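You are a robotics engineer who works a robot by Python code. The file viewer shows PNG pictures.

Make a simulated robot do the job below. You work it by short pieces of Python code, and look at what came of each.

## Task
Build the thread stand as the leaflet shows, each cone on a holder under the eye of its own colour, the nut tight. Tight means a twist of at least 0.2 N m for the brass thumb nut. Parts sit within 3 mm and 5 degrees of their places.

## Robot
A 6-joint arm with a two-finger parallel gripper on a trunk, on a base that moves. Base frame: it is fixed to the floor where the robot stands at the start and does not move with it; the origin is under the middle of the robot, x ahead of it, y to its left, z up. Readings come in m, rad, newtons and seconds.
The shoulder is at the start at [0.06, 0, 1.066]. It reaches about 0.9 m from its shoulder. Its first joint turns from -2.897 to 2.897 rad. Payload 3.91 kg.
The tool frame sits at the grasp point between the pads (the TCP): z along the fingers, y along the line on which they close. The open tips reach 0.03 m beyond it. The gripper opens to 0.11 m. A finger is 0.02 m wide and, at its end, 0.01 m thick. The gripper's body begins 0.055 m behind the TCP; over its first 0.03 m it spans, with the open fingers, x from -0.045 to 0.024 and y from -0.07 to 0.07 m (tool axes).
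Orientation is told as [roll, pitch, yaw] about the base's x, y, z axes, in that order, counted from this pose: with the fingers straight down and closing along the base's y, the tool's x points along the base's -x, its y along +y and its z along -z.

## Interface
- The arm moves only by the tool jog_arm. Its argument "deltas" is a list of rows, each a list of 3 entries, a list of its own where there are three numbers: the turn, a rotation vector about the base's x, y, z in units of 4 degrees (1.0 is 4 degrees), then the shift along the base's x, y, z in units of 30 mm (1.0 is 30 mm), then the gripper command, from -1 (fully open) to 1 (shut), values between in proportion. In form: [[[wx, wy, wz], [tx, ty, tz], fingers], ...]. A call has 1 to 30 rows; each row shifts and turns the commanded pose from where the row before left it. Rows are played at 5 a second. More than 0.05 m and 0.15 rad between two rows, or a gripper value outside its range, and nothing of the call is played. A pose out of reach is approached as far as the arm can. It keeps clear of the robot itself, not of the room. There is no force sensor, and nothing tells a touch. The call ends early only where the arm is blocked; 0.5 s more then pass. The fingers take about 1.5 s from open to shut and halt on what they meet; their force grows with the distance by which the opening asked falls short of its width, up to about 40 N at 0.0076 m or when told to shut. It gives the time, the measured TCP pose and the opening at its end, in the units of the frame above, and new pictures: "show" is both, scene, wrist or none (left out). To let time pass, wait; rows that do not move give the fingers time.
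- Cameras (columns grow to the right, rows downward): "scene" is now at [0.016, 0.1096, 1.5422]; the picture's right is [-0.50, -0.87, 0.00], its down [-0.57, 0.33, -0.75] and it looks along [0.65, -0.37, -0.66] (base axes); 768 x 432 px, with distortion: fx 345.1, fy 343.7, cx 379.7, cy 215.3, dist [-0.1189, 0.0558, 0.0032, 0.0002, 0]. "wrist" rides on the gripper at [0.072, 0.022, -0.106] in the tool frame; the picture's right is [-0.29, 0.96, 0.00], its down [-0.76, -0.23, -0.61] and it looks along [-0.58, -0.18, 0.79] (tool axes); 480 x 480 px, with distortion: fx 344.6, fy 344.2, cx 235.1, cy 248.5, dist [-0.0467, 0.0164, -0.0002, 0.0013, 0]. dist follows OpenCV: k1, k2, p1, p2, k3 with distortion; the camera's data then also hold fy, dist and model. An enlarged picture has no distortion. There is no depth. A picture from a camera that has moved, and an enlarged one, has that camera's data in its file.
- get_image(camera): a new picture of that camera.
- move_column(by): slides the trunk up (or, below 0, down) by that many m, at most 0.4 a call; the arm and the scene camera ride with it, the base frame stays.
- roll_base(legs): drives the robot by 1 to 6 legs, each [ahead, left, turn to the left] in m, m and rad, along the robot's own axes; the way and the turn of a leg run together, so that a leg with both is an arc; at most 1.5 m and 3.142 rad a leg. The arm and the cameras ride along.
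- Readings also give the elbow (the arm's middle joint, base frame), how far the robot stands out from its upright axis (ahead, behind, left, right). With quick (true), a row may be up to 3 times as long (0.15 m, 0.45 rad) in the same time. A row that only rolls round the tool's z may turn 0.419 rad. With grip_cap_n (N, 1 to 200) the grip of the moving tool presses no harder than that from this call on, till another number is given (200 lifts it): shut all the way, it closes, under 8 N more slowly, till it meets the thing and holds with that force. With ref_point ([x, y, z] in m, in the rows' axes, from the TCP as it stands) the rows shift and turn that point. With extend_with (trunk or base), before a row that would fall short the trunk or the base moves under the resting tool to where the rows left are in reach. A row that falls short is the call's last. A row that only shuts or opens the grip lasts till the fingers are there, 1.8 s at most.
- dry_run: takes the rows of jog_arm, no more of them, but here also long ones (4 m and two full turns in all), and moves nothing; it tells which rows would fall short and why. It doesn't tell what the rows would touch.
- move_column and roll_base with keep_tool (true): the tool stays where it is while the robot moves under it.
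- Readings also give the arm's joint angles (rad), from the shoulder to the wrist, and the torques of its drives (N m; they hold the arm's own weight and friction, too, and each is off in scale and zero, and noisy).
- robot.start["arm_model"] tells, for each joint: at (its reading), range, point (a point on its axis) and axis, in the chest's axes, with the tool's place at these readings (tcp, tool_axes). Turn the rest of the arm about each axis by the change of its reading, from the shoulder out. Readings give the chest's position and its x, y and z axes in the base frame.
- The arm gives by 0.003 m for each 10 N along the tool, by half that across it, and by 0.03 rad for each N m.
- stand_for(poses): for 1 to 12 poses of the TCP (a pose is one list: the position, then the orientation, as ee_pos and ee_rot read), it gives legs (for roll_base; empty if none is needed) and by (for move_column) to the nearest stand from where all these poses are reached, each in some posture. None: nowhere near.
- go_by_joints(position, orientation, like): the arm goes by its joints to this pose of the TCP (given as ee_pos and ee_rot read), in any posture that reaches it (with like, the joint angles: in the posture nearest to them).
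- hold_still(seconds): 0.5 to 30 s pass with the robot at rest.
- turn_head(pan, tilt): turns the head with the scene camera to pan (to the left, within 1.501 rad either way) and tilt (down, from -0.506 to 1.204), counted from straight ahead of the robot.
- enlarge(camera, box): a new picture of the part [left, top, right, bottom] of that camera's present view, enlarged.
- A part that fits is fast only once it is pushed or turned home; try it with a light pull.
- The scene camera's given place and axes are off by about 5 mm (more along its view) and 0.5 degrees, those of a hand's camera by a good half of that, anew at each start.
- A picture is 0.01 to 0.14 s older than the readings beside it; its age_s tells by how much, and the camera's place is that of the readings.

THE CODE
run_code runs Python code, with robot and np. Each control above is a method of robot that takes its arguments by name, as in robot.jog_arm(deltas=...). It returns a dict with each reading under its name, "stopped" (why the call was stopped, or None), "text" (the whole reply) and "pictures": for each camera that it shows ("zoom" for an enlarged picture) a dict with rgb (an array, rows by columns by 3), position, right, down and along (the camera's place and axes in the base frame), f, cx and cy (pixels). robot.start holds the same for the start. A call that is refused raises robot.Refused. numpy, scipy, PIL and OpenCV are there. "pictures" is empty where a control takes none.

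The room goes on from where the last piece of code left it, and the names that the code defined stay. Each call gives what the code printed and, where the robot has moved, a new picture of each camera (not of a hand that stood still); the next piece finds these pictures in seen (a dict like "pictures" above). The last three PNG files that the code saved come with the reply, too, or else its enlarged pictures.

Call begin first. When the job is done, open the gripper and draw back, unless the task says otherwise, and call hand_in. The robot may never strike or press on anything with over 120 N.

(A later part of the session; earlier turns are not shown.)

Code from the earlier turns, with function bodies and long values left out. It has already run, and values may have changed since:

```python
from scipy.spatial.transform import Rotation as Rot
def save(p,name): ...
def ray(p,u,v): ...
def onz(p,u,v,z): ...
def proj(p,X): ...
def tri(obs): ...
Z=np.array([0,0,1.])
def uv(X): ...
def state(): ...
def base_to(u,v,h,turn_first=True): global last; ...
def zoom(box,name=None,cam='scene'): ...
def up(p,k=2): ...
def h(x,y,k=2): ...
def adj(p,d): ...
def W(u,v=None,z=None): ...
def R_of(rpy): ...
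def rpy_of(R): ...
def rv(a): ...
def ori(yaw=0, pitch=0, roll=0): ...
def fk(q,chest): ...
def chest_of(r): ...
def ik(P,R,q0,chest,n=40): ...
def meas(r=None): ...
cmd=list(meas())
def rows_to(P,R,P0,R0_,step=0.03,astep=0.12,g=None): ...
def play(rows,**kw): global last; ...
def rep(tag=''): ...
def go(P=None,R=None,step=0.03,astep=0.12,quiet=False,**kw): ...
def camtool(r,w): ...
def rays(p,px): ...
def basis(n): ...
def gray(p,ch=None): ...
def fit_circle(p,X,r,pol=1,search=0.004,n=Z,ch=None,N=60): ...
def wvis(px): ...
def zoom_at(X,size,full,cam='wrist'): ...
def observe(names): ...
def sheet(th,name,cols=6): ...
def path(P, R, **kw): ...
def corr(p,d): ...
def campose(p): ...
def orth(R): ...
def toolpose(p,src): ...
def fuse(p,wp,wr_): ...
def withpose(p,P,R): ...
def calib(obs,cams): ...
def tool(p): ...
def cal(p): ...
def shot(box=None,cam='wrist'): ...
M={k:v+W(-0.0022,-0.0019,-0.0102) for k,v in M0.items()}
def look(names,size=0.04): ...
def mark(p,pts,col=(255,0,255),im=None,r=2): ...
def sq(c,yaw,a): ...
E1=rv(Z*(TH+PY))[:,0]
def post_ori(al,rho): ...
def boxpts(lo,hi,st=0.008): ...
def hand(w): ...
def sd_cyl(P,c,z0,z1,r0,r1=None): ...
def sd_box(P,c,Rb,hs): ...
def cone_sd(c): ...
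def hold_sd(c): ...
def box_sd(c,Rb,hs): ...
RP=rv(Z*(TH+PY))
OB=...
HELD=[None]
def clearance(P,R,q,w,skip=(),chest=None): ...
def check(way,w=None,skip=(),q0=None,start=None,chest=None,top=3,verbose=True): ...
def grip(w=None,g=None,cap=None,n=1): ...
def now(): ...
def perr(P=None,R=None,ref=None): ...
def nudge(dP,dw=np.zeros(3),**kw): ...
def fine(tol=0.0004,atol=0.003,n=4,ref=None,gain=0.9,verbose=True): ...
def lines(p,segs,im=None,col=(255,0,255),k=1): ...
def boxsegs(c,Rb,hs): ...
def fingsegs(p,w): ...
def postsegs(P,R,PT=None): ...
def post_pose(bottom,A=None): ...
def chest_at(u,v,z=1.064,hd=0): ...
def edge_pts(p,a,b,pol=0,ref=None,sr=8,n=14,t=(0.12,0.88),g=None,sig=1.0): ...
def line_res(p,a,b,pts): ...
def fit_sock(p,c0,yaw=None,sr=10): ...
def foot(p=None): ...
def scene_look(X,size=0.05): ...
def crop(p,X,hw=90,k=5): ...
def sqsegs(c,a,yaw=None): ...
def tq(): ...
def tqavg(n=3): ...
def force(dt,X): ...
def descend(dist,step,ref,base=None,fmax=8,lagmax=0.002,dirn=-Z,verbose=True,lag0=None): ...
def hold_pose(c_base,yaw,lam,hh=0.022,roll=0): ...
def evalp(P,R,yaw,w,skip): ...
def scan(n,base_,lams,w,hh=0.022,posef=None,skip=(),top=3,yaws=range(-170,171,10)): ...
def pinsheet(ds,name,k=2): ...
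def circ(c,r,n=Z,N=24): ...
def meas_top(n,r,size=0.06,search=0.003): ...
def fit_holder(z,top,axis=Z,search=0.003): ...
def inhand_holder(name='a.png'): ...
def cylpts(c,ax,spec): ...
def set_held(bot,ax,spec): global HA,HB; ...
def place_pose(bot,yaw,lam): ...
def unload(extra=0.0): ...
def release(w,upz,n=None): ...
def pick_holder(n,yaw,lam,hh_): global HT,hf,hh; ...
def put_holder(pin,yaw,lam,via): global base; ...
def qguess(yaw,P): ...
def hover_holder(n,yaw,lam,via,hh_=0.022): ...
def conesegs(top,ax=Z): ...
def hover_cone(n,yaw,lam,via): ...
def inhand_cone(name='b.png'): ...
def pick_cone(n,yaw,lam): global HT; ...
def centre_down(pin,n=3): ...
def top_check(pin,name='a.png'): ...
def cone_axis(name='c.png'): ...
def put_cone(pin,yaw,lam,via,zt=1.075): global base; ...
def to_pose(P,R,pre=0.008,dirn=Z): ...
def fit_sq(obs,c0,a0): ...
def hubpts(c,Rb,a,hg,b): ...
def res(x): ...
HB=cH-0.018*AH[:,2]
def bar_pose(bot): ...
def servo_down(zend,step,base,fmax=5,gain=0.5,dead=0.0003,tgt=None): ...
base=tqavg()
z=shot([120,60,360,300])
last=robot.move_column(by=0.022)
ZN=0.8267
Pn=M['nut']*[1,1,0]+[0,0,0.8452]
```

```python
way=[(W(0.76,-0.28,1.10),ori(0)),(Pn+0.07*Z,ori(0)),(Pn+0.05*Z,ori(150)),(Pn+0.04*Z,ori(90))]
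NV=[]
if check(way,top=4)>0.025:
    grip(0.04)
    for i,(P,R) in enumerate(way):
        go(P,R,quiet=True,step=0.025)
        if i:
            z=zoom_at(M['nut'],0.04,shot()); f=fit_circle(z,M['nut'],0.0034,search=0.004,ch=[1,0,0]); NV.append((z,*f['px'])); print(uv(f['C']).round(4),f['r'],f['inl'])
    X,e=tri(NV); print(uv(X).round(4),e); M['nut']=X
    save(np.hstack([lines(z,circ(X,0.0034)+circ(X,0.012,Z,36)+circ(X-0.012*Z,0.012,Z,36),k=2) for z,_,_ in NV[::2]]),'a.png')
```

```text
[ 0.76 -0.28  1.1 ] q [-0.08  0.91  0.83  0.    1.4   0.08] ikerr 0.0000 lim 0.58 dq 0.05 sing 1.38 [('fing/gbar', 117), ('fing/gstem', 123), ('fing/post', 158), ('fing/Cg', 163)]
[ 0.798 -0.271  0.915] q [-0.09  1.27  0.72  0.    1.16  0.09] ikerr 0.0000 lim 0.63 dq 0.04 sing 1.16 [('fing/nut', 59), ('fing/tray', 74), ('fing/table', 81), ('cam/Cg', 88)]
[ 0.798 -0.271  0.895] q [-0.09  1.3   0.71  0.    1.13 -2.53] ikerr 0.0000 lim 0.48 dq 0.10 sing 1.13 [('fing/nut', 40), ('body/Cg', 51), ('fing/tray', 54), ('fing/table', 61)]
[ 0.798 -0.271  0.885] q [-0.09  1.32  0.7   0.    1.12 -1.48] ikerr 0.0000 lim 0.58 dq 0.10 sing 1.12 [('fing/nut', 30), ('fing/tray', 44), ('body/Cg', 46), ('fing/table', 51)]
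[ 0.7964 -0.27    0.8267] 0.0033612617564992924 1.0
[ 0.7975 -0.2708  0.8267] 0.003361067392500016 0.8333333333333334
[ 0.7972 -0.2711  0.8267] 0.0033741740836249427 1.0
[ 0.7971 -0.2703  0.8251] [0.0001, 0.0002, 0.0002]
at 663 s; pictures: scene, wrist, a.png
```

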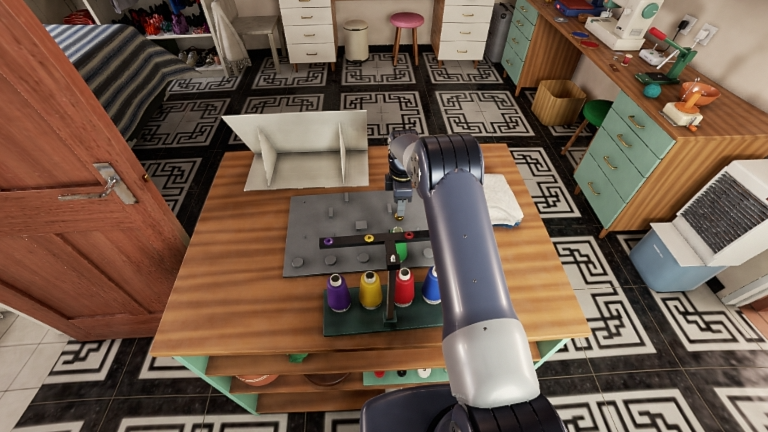

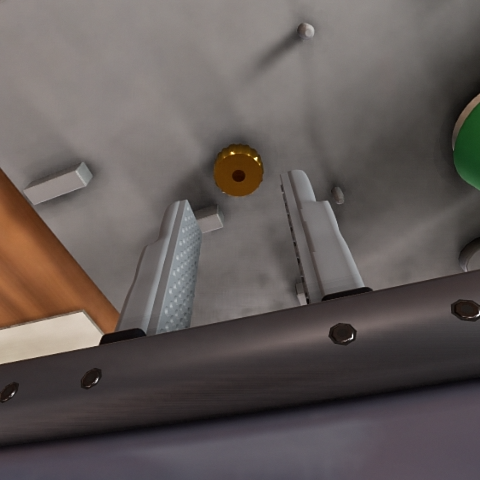

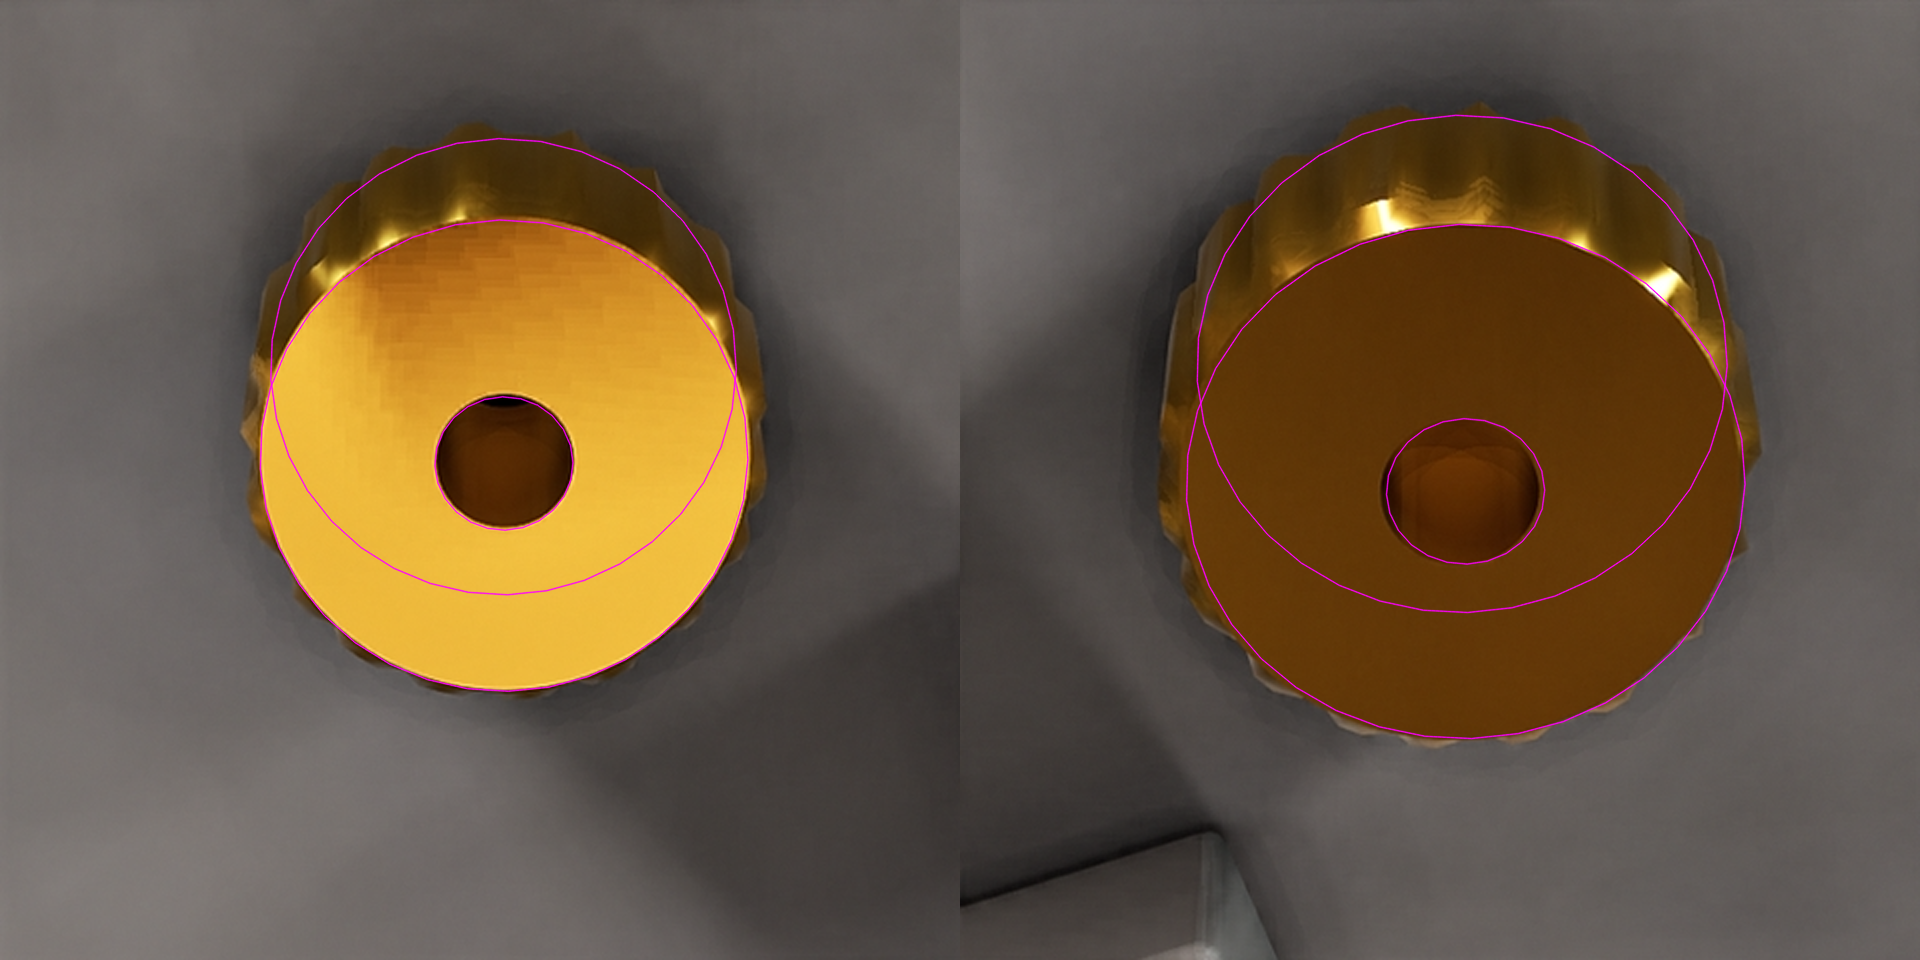

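```python
Pn=M['nut']*[1,1,0]+[0,0,0.8255+0.0195]
to_pose(Pn,ori(90))
def nut_in_tool(zt=0.0195,name=None):
    full=shot(); P,R=full['tool']; top=P+R@np.array([0,0,zt]); z=zoom_at(top,0.04,full)
    f=fit_circle(z,top,0.0034,n=R[:,2],search=0.003,ch=[1,0,0]); f2=fit_circle(z,f['C'],0.012,pol=0,n=R[:,2],search=0.0004,ch=[1,0,-1],N=90) if False else None
    c=R.T@(f['C']-P)
    if name: save(lines(z,circ(f['C'],f['r'],R[:,2])+circ(f['C'],0.012,R[:,2],48),k=2),name)
    return c,f['r'],f['inl'],z
for i in range(4):
    c,r_,inl,z=nut_in_tool(now()[0][2]-0.8255); print((c*1e3).round(2),round(r_*1e3,2),inl)
    if np.linalg.norm(c[:2])<0.0004: break
    nudge(cmd[1]@np.r_[c[:2],0]*0.7)
P,R=now(); print(grip(g=1,cap=6),grip(g=1,cap=15,n=2)); P2,_=now(); ZNT=(P[2]+P2[2])/2-0.8255
print('before lift',nut_in_tool(ZNT,'a.png')[:3])
go(cmd[0]+0.012*Z,step=0.004,quiet=True); go(cmd[0]+0.04*Z,step=0.015)
print('after',nut_in_tool(ZNT,'b.png')[:3])
```

```text
at pose, left [-0.66 -0.09 -0.02] [-2.  -5.3 -0.4]
[ 0.4   0.68 19.52] 3.4 1.0
[ 0.46  0.74 19.59] 3.4 1.0
[ 0.3  -0.57 19.22] 3.39 1.0
[ 0.26 -0.39 19.28] 3.39 1.0
0.0255 0.0249
before lift (array([-6.12213367e-05, -1.63445735e-05,  1.99054119e-02]), np.float64(0.003399309223464749), 1.0)
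 tcp [ 0.7946 -0.271   0.8964] err mm [-2.5 -0.7 -0.6] rot err mrad [1. 3. 0.] w 0.0249 q [-0.094, 1.292, 0.0, 0.724, 0.0, 1.127, -1.477] tq [-2.22, -24.61, 0.01, -6.61, -0.19, -0.15, -0.04] chest z 1.1454
after (array([-5.81767054e-05, -2.05301948e-05,  1.99054119e-02]), np.float64(0.003394933223372377), 1.0)
at 672 s; pictures: scene, wrist, a.png, b.png
```

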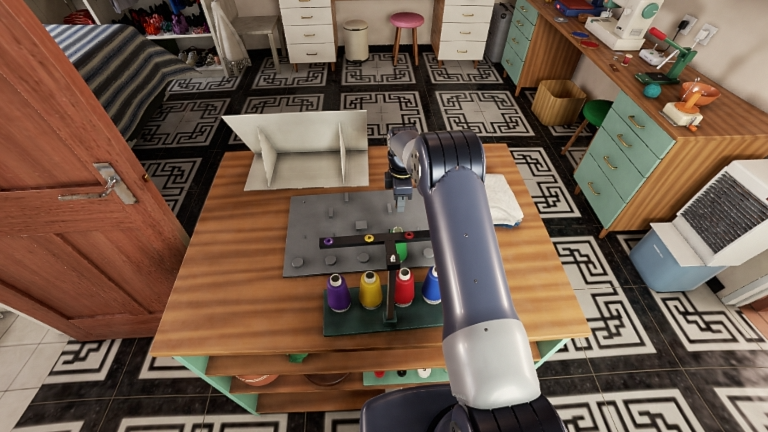

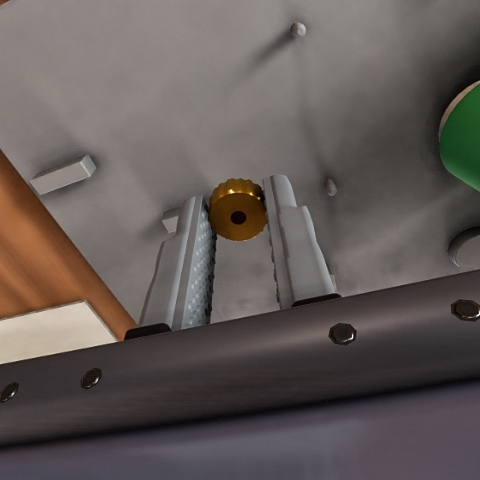

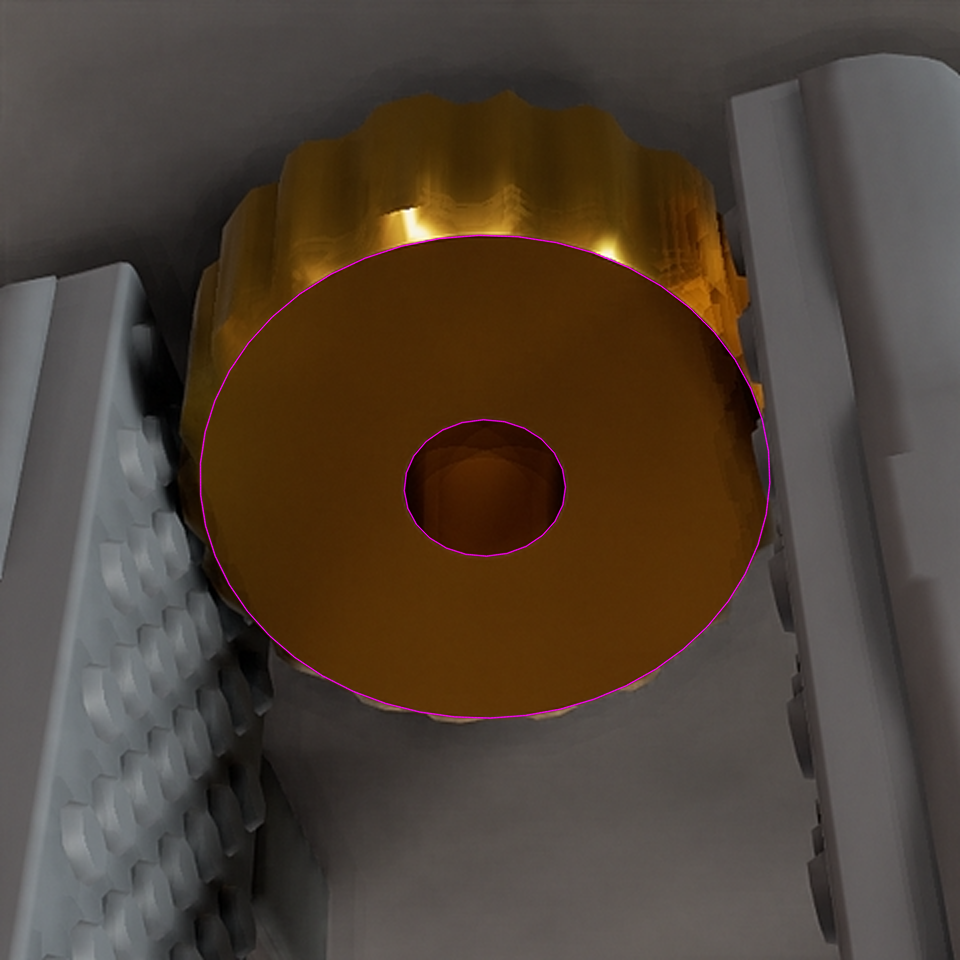

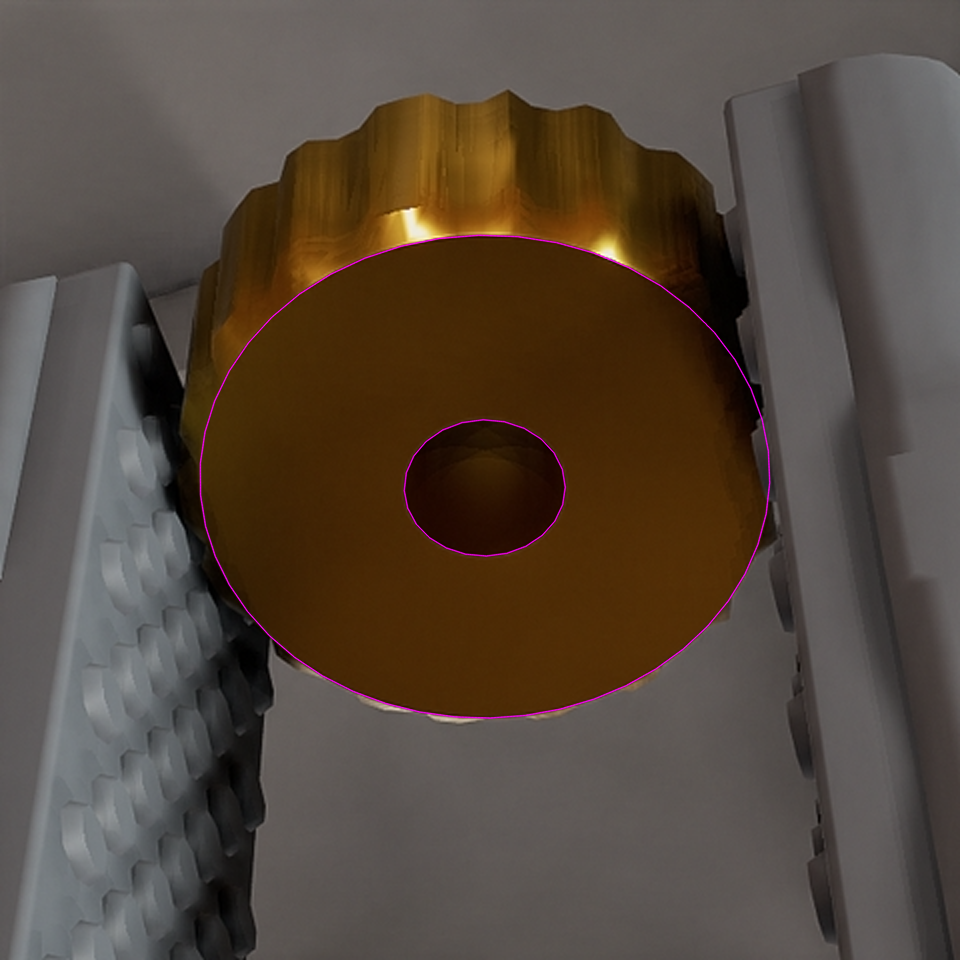

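```python
OB.pop('nut',None); HB=np.array([0,0,ZNT+0.0145]); HELD[0]=cylpts(HB,np.array([0,0,-1.]),[(0,0.009),(0.004,0.013),(0.0145,0.013)])
way=[(W(0.78,-0.27,1.02),cmd[1]),(W(0.70,-0.27,1.15),cmd[1]),(W(0.60,-0.27,1.23),cmd[1])]
if check(way,top=3)>0.03:
    for P,R in way: go(P,R,quiet=True)
    base_to(0.06,-0.29,0); last=robot.move_column(by=-0.03); cmd[:]=meas()
    Ph=M['stud']+(HB[2]+0.036)*Z
    way=[(Ph+0.02*Z,ori(90)),(Ph,ori(-90)),(Ph,ori(0)),(Ph,ori(90)),(Ph,ori(170))]
    TV=[]
    if check(way,top=3)>0.02:
        go(*way[0],quiet=True); go(Ph+0.02*Z,ori(0),quiet=True)
        for P,R in way[1:]:
            go(P,R,quiet=True,step=0.01); TV.append(zoom_at(M['stud'],0.04,shot()))
        save(np.vstack([np.hstack([crop(z,M['stud'],120,2)['rgb'] for z in TV])]),'a.png')
        rep()
```

```text
[ 0.78 -0.27  1.02] q [-0.1   1.06  0.8   0.    1.28 -1.47] ikerr 0.0000 lim 0.70 dq 0.03 sing 1.14 [('body/Cg', 66), ('held/tray', 67), ('fing/tray', 71)]
[ 0.7  -0.27  1.15] q [-0.11  0.7   1.05  0.    1.39 -1.46] ikerr 0.0000 lim 0.61 dq 0.04 sing 1.28 [('fing/Cg', 107), ('held/Cg', 116), ('body/gbar', 138)]
[ 0.6  -0.27  1.23] q [-0.14  0.37  1.29  0.    1.48 -1.43] ikerr 0.0000 lim 0.53 dq 0.04 sing 1.40 [('fing/gbar', 114), ('held/gbar', 120), ('fing/gstem', 122)]
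base [ 0.063 -0.29   0.   ] -0.001 None
[ 0.47  -0.221  1.186] q [-0.19  0.17  1.58  0.    1.39 -1.38] ikerr 0.0000 lim 0.55 dq 0.07 sing 1.39 [('held/post', 54), ('fing/post', 58), ('held/gstem', 68)]
[ 0.47  -0.221  1.166] q [-0.19  0.18  1.63  0.    1.33  1.76] ikerr 0.0000 lim 0.62 dq 0.10 sing 1.33 [('held/post', 34), ('fing/post', 39), ('held/gstem', 48)]
[ 0.47  -0.221  1.166] q [-0.19  0.18  1.63  0.    1.33  0.19] ikerr 0.0000 lim 0.68 dq 0.10 sing 1.33 [('held/post', 34), ('fing/post', 38), ('held/gstem', 48)]
[ 0.47  -0.221  1.166] q [-0.19  0.18  1.63  0.    1.33 -1.38] ikerr 0.0000 lim 0.68 dq 0.10 sing 1.33 [('held/post', 34), ('fing/post', 38), ('held/gstem', 48)]
[ 0.47  -0.221  1.166] q [-0.19  0.18  1.63  0.    1.33 -2.77] ikerr 0.0000 lim 0.23 dq 0.11 sing 1.33 [('held/post', 34), ('fing/post', 38), ('held/gstem', 48)]
 tcp [ 0.4693 -0.2211  1.1654] err mm [-0.6 -0.5 -0.9] rot err mrad [7. 5. 5.] w 0.0249 q [-0.187, 0.187, 0.0, 1.623, 0.009, 1.337, -2.786] tq [-1.53, -10.06, -0.1, -7.82, -0.02, -0.14, -0.06] chest z 1.1171
at 697 s; pictures: scene, wrist, a.png
```

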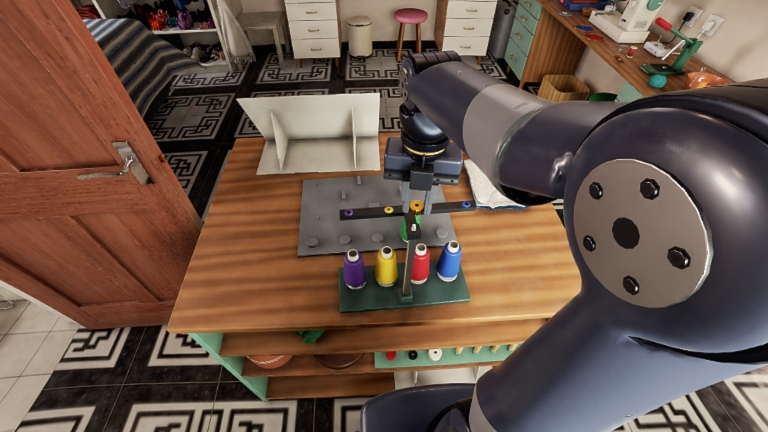

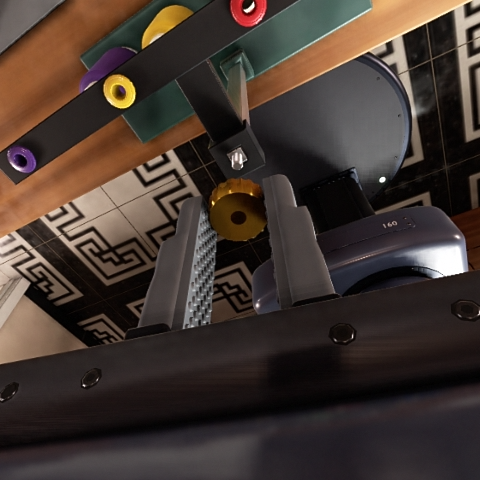

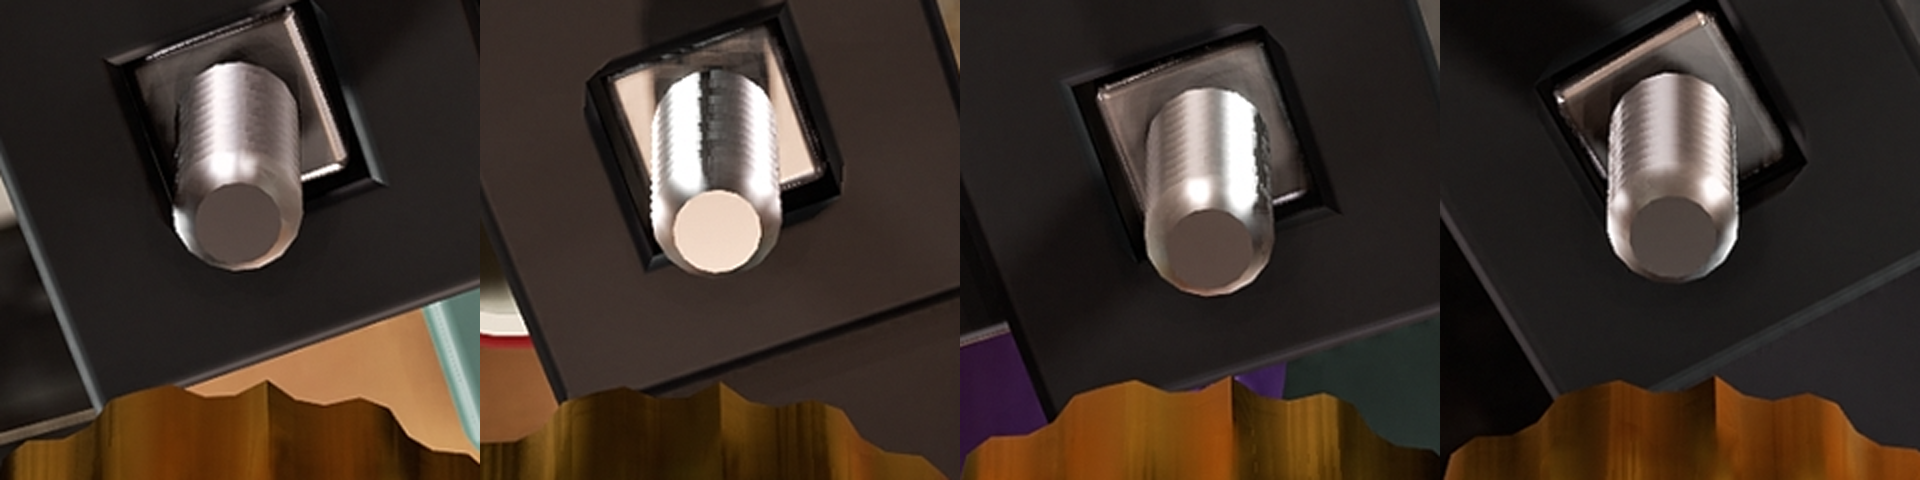

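```python
X,e=tri([(crop(z,M['stud'],120,2),*c) for z,c in zip(TV,[(238,223),(237,231),(251,250),(233,236)])]); print(uv(X).round(4),e,uv(M['stud']).round(4))
TGT=X.copy(); 
go(TGT+(HB[2]+0.008)*Z,ori(172),step=0.008,quiet=True); fine(ref=HB,tol=0.0005,atol=0.003,n=4,gain=0.7)
go(cmd[0]-0.001*Z,quiet=True); base=tqavg(4); print(base.round(2))
ok=servo_down(TGT[2]-0.012,0.001,base,fmax=3.5)
s=scene_look(TGT,0.05); save(up(s),'a.png')
```

```text
[ 0.4698 -0.2202  1.0951] [0.0002, 0.0005, 0.0004, 0.0001] [ 0.4699 -0.2206  1.0958]
fine 4 left mm [-0.38  0.19  0.09] mrad [ 2.3  4.2 -0.8]
[-1.78 -9.95 -7.11 -0.08 -0.11 -0.11]
z 1.0997 off [0.2 1. ] lag -1.3 rot [-3. -4. -0.] F [-0.1  0.1  1.3] t7 -0.10
z 1.0997 off [-0.3 -0.4] lag -0.4 rot [-1. -4.  0.] F [ 0.  -0.1  0.1] t7 -0.13
z 1.0987 off [0.  0.2] lag -0.4 rot [-3. -4.  1.] F [-0.4  0.1  0.4] t7 -0.07
z 1.0976 off [-0.1 -0.5] lag -0.4 rot [-2. -4.  1.] F [-0.3  0.   0. ] t7 -0.13
z 1.0966 off [-0.2  0.4] lag -0.4 rot [-2. -4.  0.] F [-0.3  0.1 -0.2] t7 -0.06
z 1.0952 off [-0.  -0.4] lag -0.9 rot [-3. -4.  0.] F [-0.2  0.2 -0.1] t7 -0.12
z 1.0946 off [-0.1  0.5] lag -0.5 rot [ 3. -2.  0.] F [-0.   0.5 -0.1] t7 -0.13
z 1.0941 off [0.1 0.3] lag 0.0 rot [1. 1. 0.] F [ 0.2  0.6 -0.9] t7 -0.01
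z 1.0929 off [ 0.5 -0.4] lag -0.2 rot [1. 2. 1.] F [-0.3  0.9  0.7] t7 -0.13
z 1.0915 off [ 0.2 -0.8] lag -0.5 rot [-1.  3.  1.] F [-0.1  0.6  0. ] t7 -0.07
z 1.0912 off [-0.  -0.2] lag 0.1 rot [4. 4. 0.] F [ 0.1  0.  -0.1] t7 -0.03
z 1.0901 off [0.1 0.2] lag 0.0 rot [ 4. -2.  1.] F [ 0.2  0.7 -1.1] t7 -0.07
z 1.0892 off [ 0.7 -0.1] lag 0.1 rot [ 2. -1.  1.] F [-0.5  0.7 -0.4] t7 -0.12
z 1.0880 off [0.2 0.7] lag -0.1 rot [-2. -0.  1.] F [ 0.3 -1.4  1.7] t7 -0.08
z 1.0876 off [-0.3  0.1] lag 0.5 rot [ 3. -2.  0.] F [ 0.7 -0.   4.5] t7 -0.17
contact
at 712 s; pictures: scene, wrist, a.png
```

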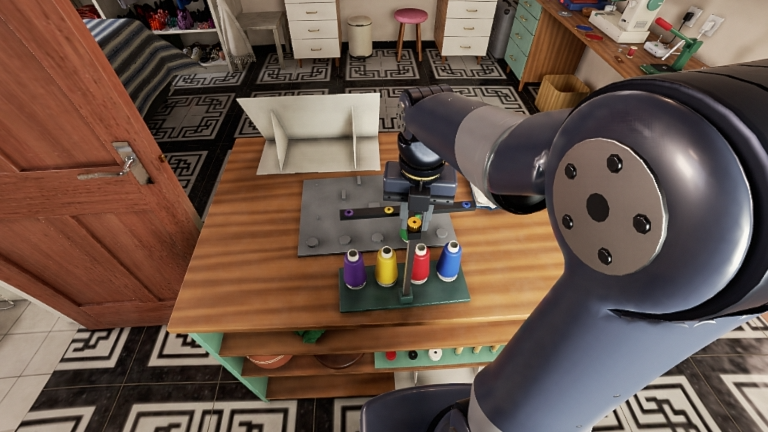

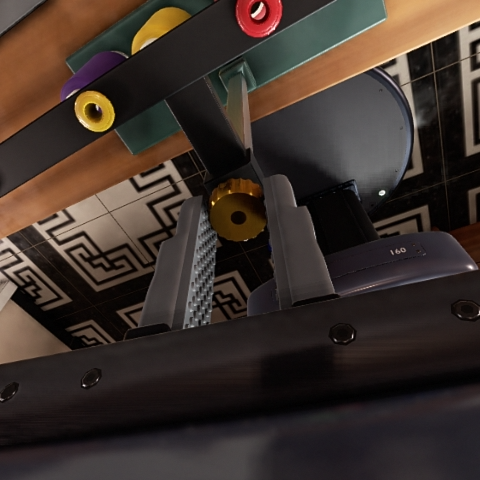

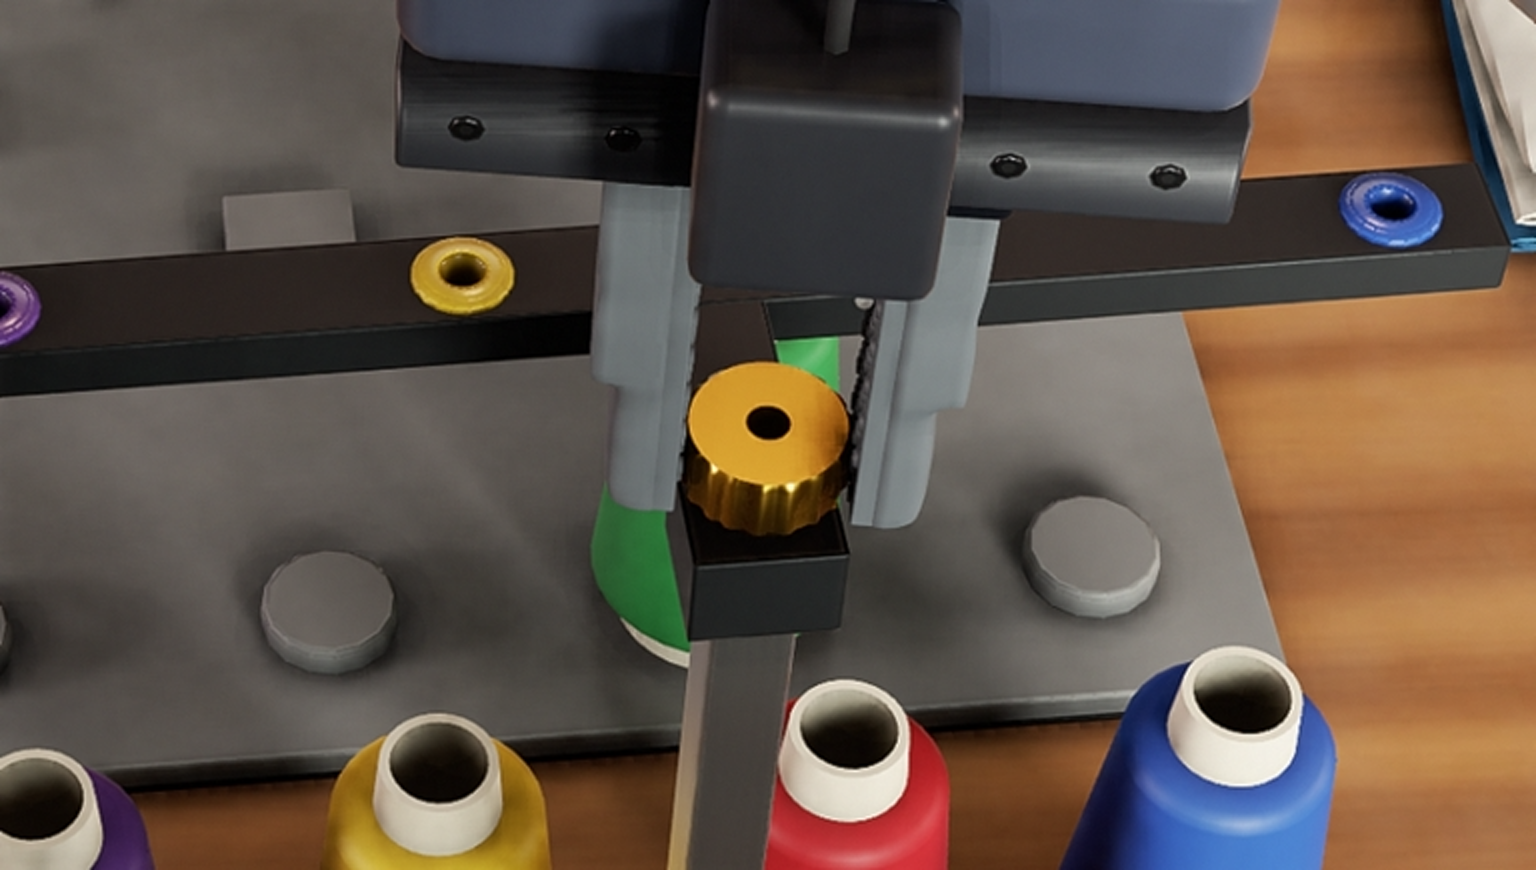

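```python
T70=-0.09; TURN=[0.0]
def twist(deg,dz=0.0,astep=0.2):
    R=rv(-Z*np.radians(deg))@cmd[1]; TURN[0]+=deg
    return go(cmd[0]-dz*Z,R,astep=astep,quiet=True)
def status():
    P,R=now(); X=P+R@HB; F=force(tq()-base,X); w=uv(Rot.from_matrix(R@cmd[1].T).as_rotvec())*1e3
    print('turn %4.0f'%TURN[0],'q7 %.2f'%last['joint angles'][6],'z %.4f'%X[2],'off',(uv(X-TGT)[:2]*1e3).round(1),'lag %.1f'%((X[2]-(cmd[0]+cmd[1]@HB)[2])*1e3),'rot',w.round(0),'F',uv(F).round(1),'t7 %.2f'%(tq()[5]-T70),'w',last['width'])
    return X,F,tq()[5]-T70
def stroke(step=30,pitch=0.001,tmax=0.17,q7max=2.85,fz=2.5):
    while last['joint angles'][6]+np.radians(step)<q7max:
        F=force(tq()-base,cmd[0]); dz=pitch*step/360+np.clip((fz-F[2])*0.00008,-0.0003,0.0003)
        if not twist(step,dz): return 'stopped'
        X,F,t7=status()
        if abs(t7)>tmax: return 'torque'
        if np.linalg.norm(F[:2])>7: return 'side'
    return 'end'
print(stroke())
s=scene_look(TGT,0.05); save(up(s),'a.png')
```

```text
turn   30 q7 -2.29 z 1.0879 off [-0.2  0.6] lag 0.7 rot [ 5. -3. -0.] F [-0.2  0.5  3.5] t7 0.07 w 0.0249
turn   60 q7 -1.76 z 1.0874 off [ 0.4 -0. ] lag 0.3 rot [ 3. -1.  0.] F [-0.5  1.3  4. ] t7 0.04 w 0.0249
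turn   90 q7 -1.24 z 1.0875 off [0.4 0.3] lag 0.3 rot [ 1. -8.  2.] F [0.8 0.6 4.2] t7 -0.03 w 0.0249
turn  120 q7 -0.71 z 1.0875 off [ 0.  -0.7] lag 0.2 rot [ 3. -4. -1.] F [1.3 1.2 2.1] t7 0.09 w 0.0236
turn  150 q7 -0.19 z 1.0866 off [ 0.5 -0.8] lag -0.5 rot [-1. -2.  0.] F [-0.4  1.4  2.4] t7 0.06 w 0.0235
turn  180 q7 0.33 z 1.0873 off [ 0.2 -0.5] lag 0.3 rot [-2. -1.  1.] F [-0.7  1.6  1. ] t7 -0.02 w 0.0235
turn  210 q7 0.86 z 1.0870 off [-0.1  0.2] lag 0.1 rot [-2. -1. -1.] F [1.4 1.2 1.6] t7 0.00 w 0.0235
turn  240 q7 1.38 z 1.0871 off [0.5 0. ] lag 0.4 rot [-1. -0. -1.] F [0.4 1.2 1.4] t7 0.00 w 0.0235
turn  270 q7 1.91 z 1.0871 off [-0.2 -0.1] lag 0.6 rot [-2. -1. -1.] F [1.7 1.2 4.3] t7 0.06 w 0.0235
turn  300 q7 2.43 z 1.0868 off [0.1 0.1] lag 0.3 rot [-1. -1. -2.] F [2.  1.2 4.3] t7 0.01 w 0.0235
end
at 722 s; pictures: scene, wrist, a.png
```

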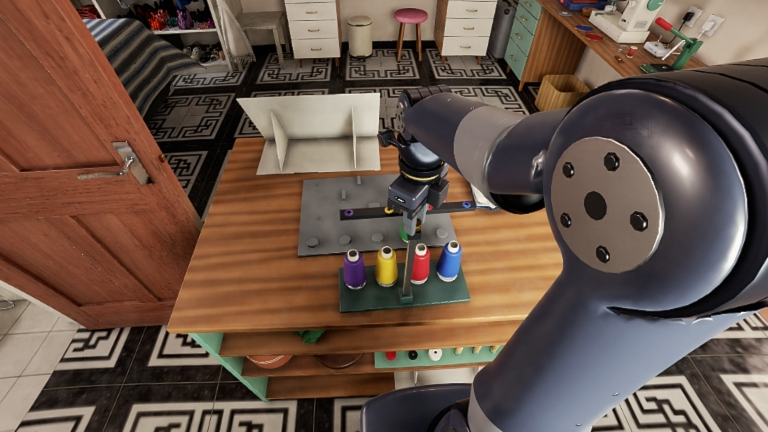

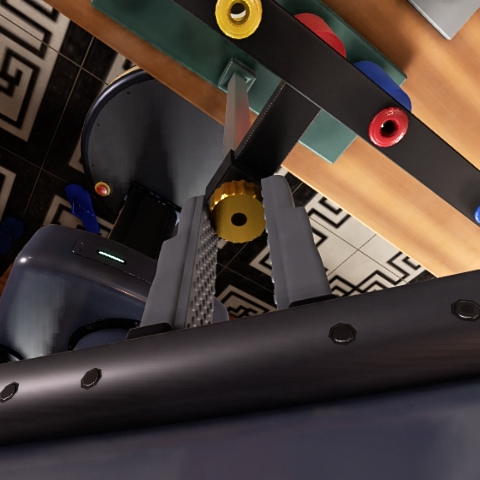

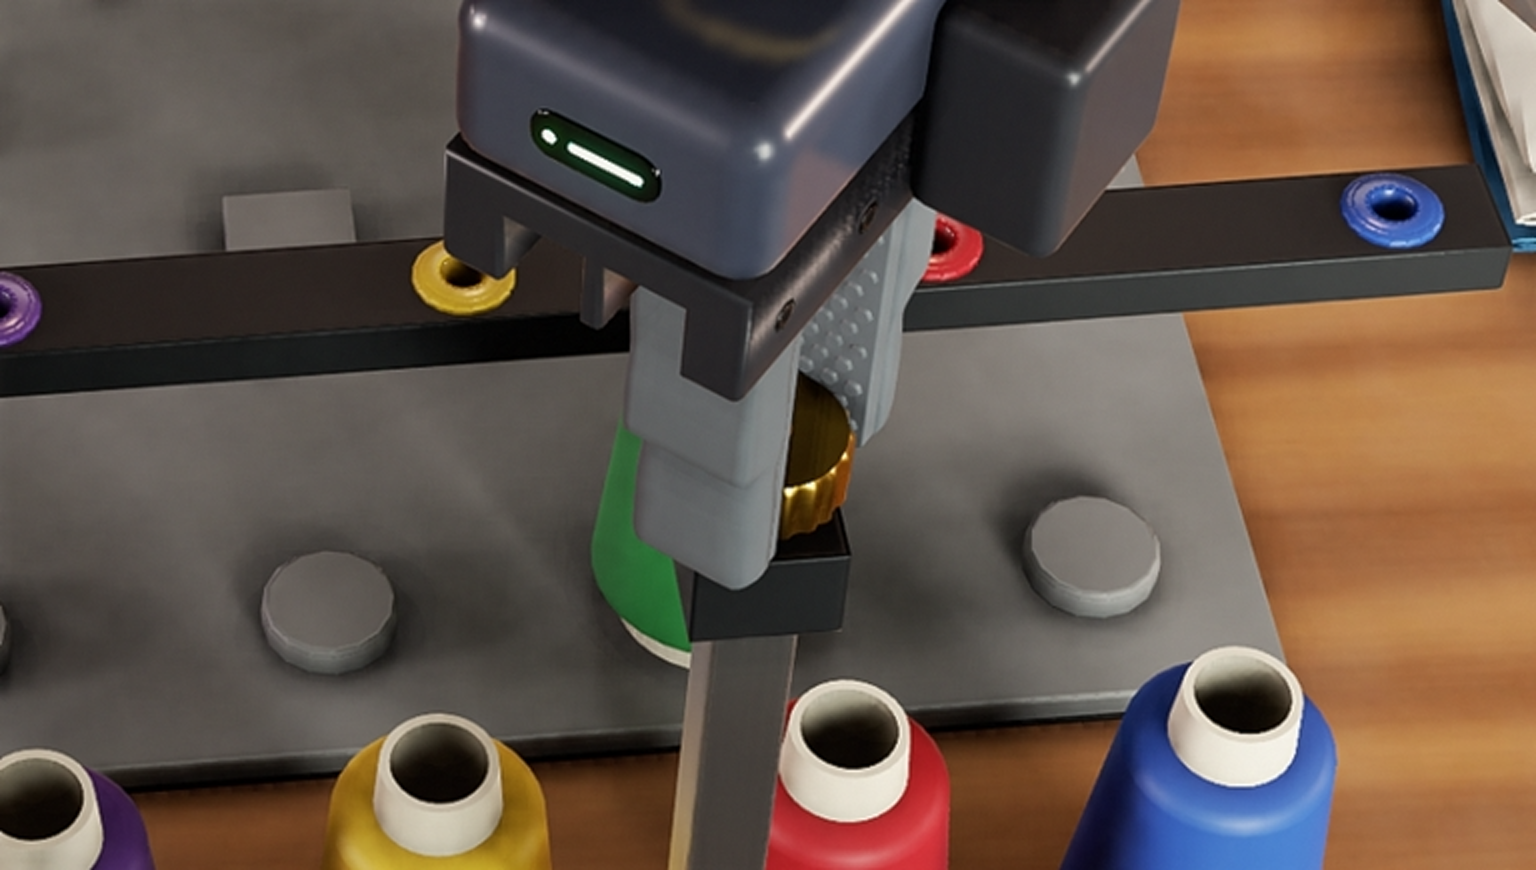

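```python
def regrip(q7to=-2.8,cap=15,name=None):
    P,R=now(); ztop=(P+R@HB)[2]+0.0145
    e=perr(ref=HB)[0]; go(cmd[0]-e[2]*Z,quiet=True)
    grip(0.036,n=2)
    back=last['joint angles'][6]-q7to; n=int(np.ceil(back/0.35))
    for i in range(2): 
        go(R=rv(Z*back/2)@cmd[1],astep=0.35,quiet=True)
    for i in range(4):
        P,R=now(); c,r_,inl,z=nut_in_tool(P[2]-ztop)
        if inl<0.6: print('poor fit',inl); c=R.T@(TGT-P)
        if np.linalg.norm(c[:2])<0.0005 or i==3: break
        nudge(R@np.r_[c[:2],0]*0.6)
    print('regrip: nut in tool',(c*1e3).round(2),'r',round(r_*1e3,2),inl,'world',(uv(P+R@c-TGT)[:2]*1e3).round(1),'ztop %.4f'%ztop)
    grip(g=1,cap=6); grip(g=1,cap=cap); print('width',last['width'])
    if name: save(up(z),name)
regrip(); r1=stroke(step=32); print(r1)
s=scene_look(TGT,0.05); save(up(s),'a.png')
```

```text
regrip: nut in tool [ 0.08 -0.26 18.57] r 3.39 1.0 world [0.  0.9] ztop 1.1013
width 0.025
turn  332 q7 -2.24 z 1.0860 off [-0.6  0.6] lag -0.7 rot [ 3. -3. -4.] F [-0.3  2.   2.2] t7 0.11 w 0.025
turn  364 q7 -1.68 z 1.0862 off [-0.1  0.1] lag -0.4 rot [ 3. -3. -6.] F [-0.2  3.7 -1.7] t7 -0.01 w 0.025
turn  396 q7 -1.11 z 1.0859 off [0.4 0.2] lag -0.3 rot [-2. -6. -8.] F [ 1.7  3.5 -2.1] t7 0.06 w 0.025
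turn  428 q7 -0.56 z 1.0852 off [0.2 0.3] lag -0.6 rot [-1. -5. -1.] F [1.7 1.5 1.5] t7 0.04 w 0.025
turn  460 q7 -0.00 z 1.0857 off [ 0.4 -0.6] lag 0.0 rot [-3. -4. -4.] F [2.1 1.1 1.7] t7 0.05 w 0.025
turn  492 q7 0.56 z 1.0856 off [ 0.4 -0.4] lag 0.1 rot [-4. -4. -3.] F [2.3 0.2 2.1] t7 0.03 w 0.025
turn  524 q7 1.11 z 1.0860 off [-0.1 -0.5] lag 0.6 rot [-3. -1. -6.] F [2.3 1.  1.7] t7 0.03 w 0.025
turn  556 q7 1.68 z 1.0850 off [-0.6 -0.7] lag -0.2 rot [-5.  1. -8.] F [ 2.3 -1.1  4.5] t7 0.08 w 0.025
turn  588 q7 2.23 z 1.0853 off [-0.7 -0.6] lag -0.0 rot [-3. -1. -3.] F [ 2.2 -1.8  5. ] t7 0.04 w 0.025
turn  620 q7 2.79 z 1.0853 off [-0.4  0.1] lag -0.1 rot [-1. -0. -1.] F [ 0.3 -0.8  4.5] t7 0.03 w 0.025
end
at 740 s; pictures: scene, wrist, a.png
```

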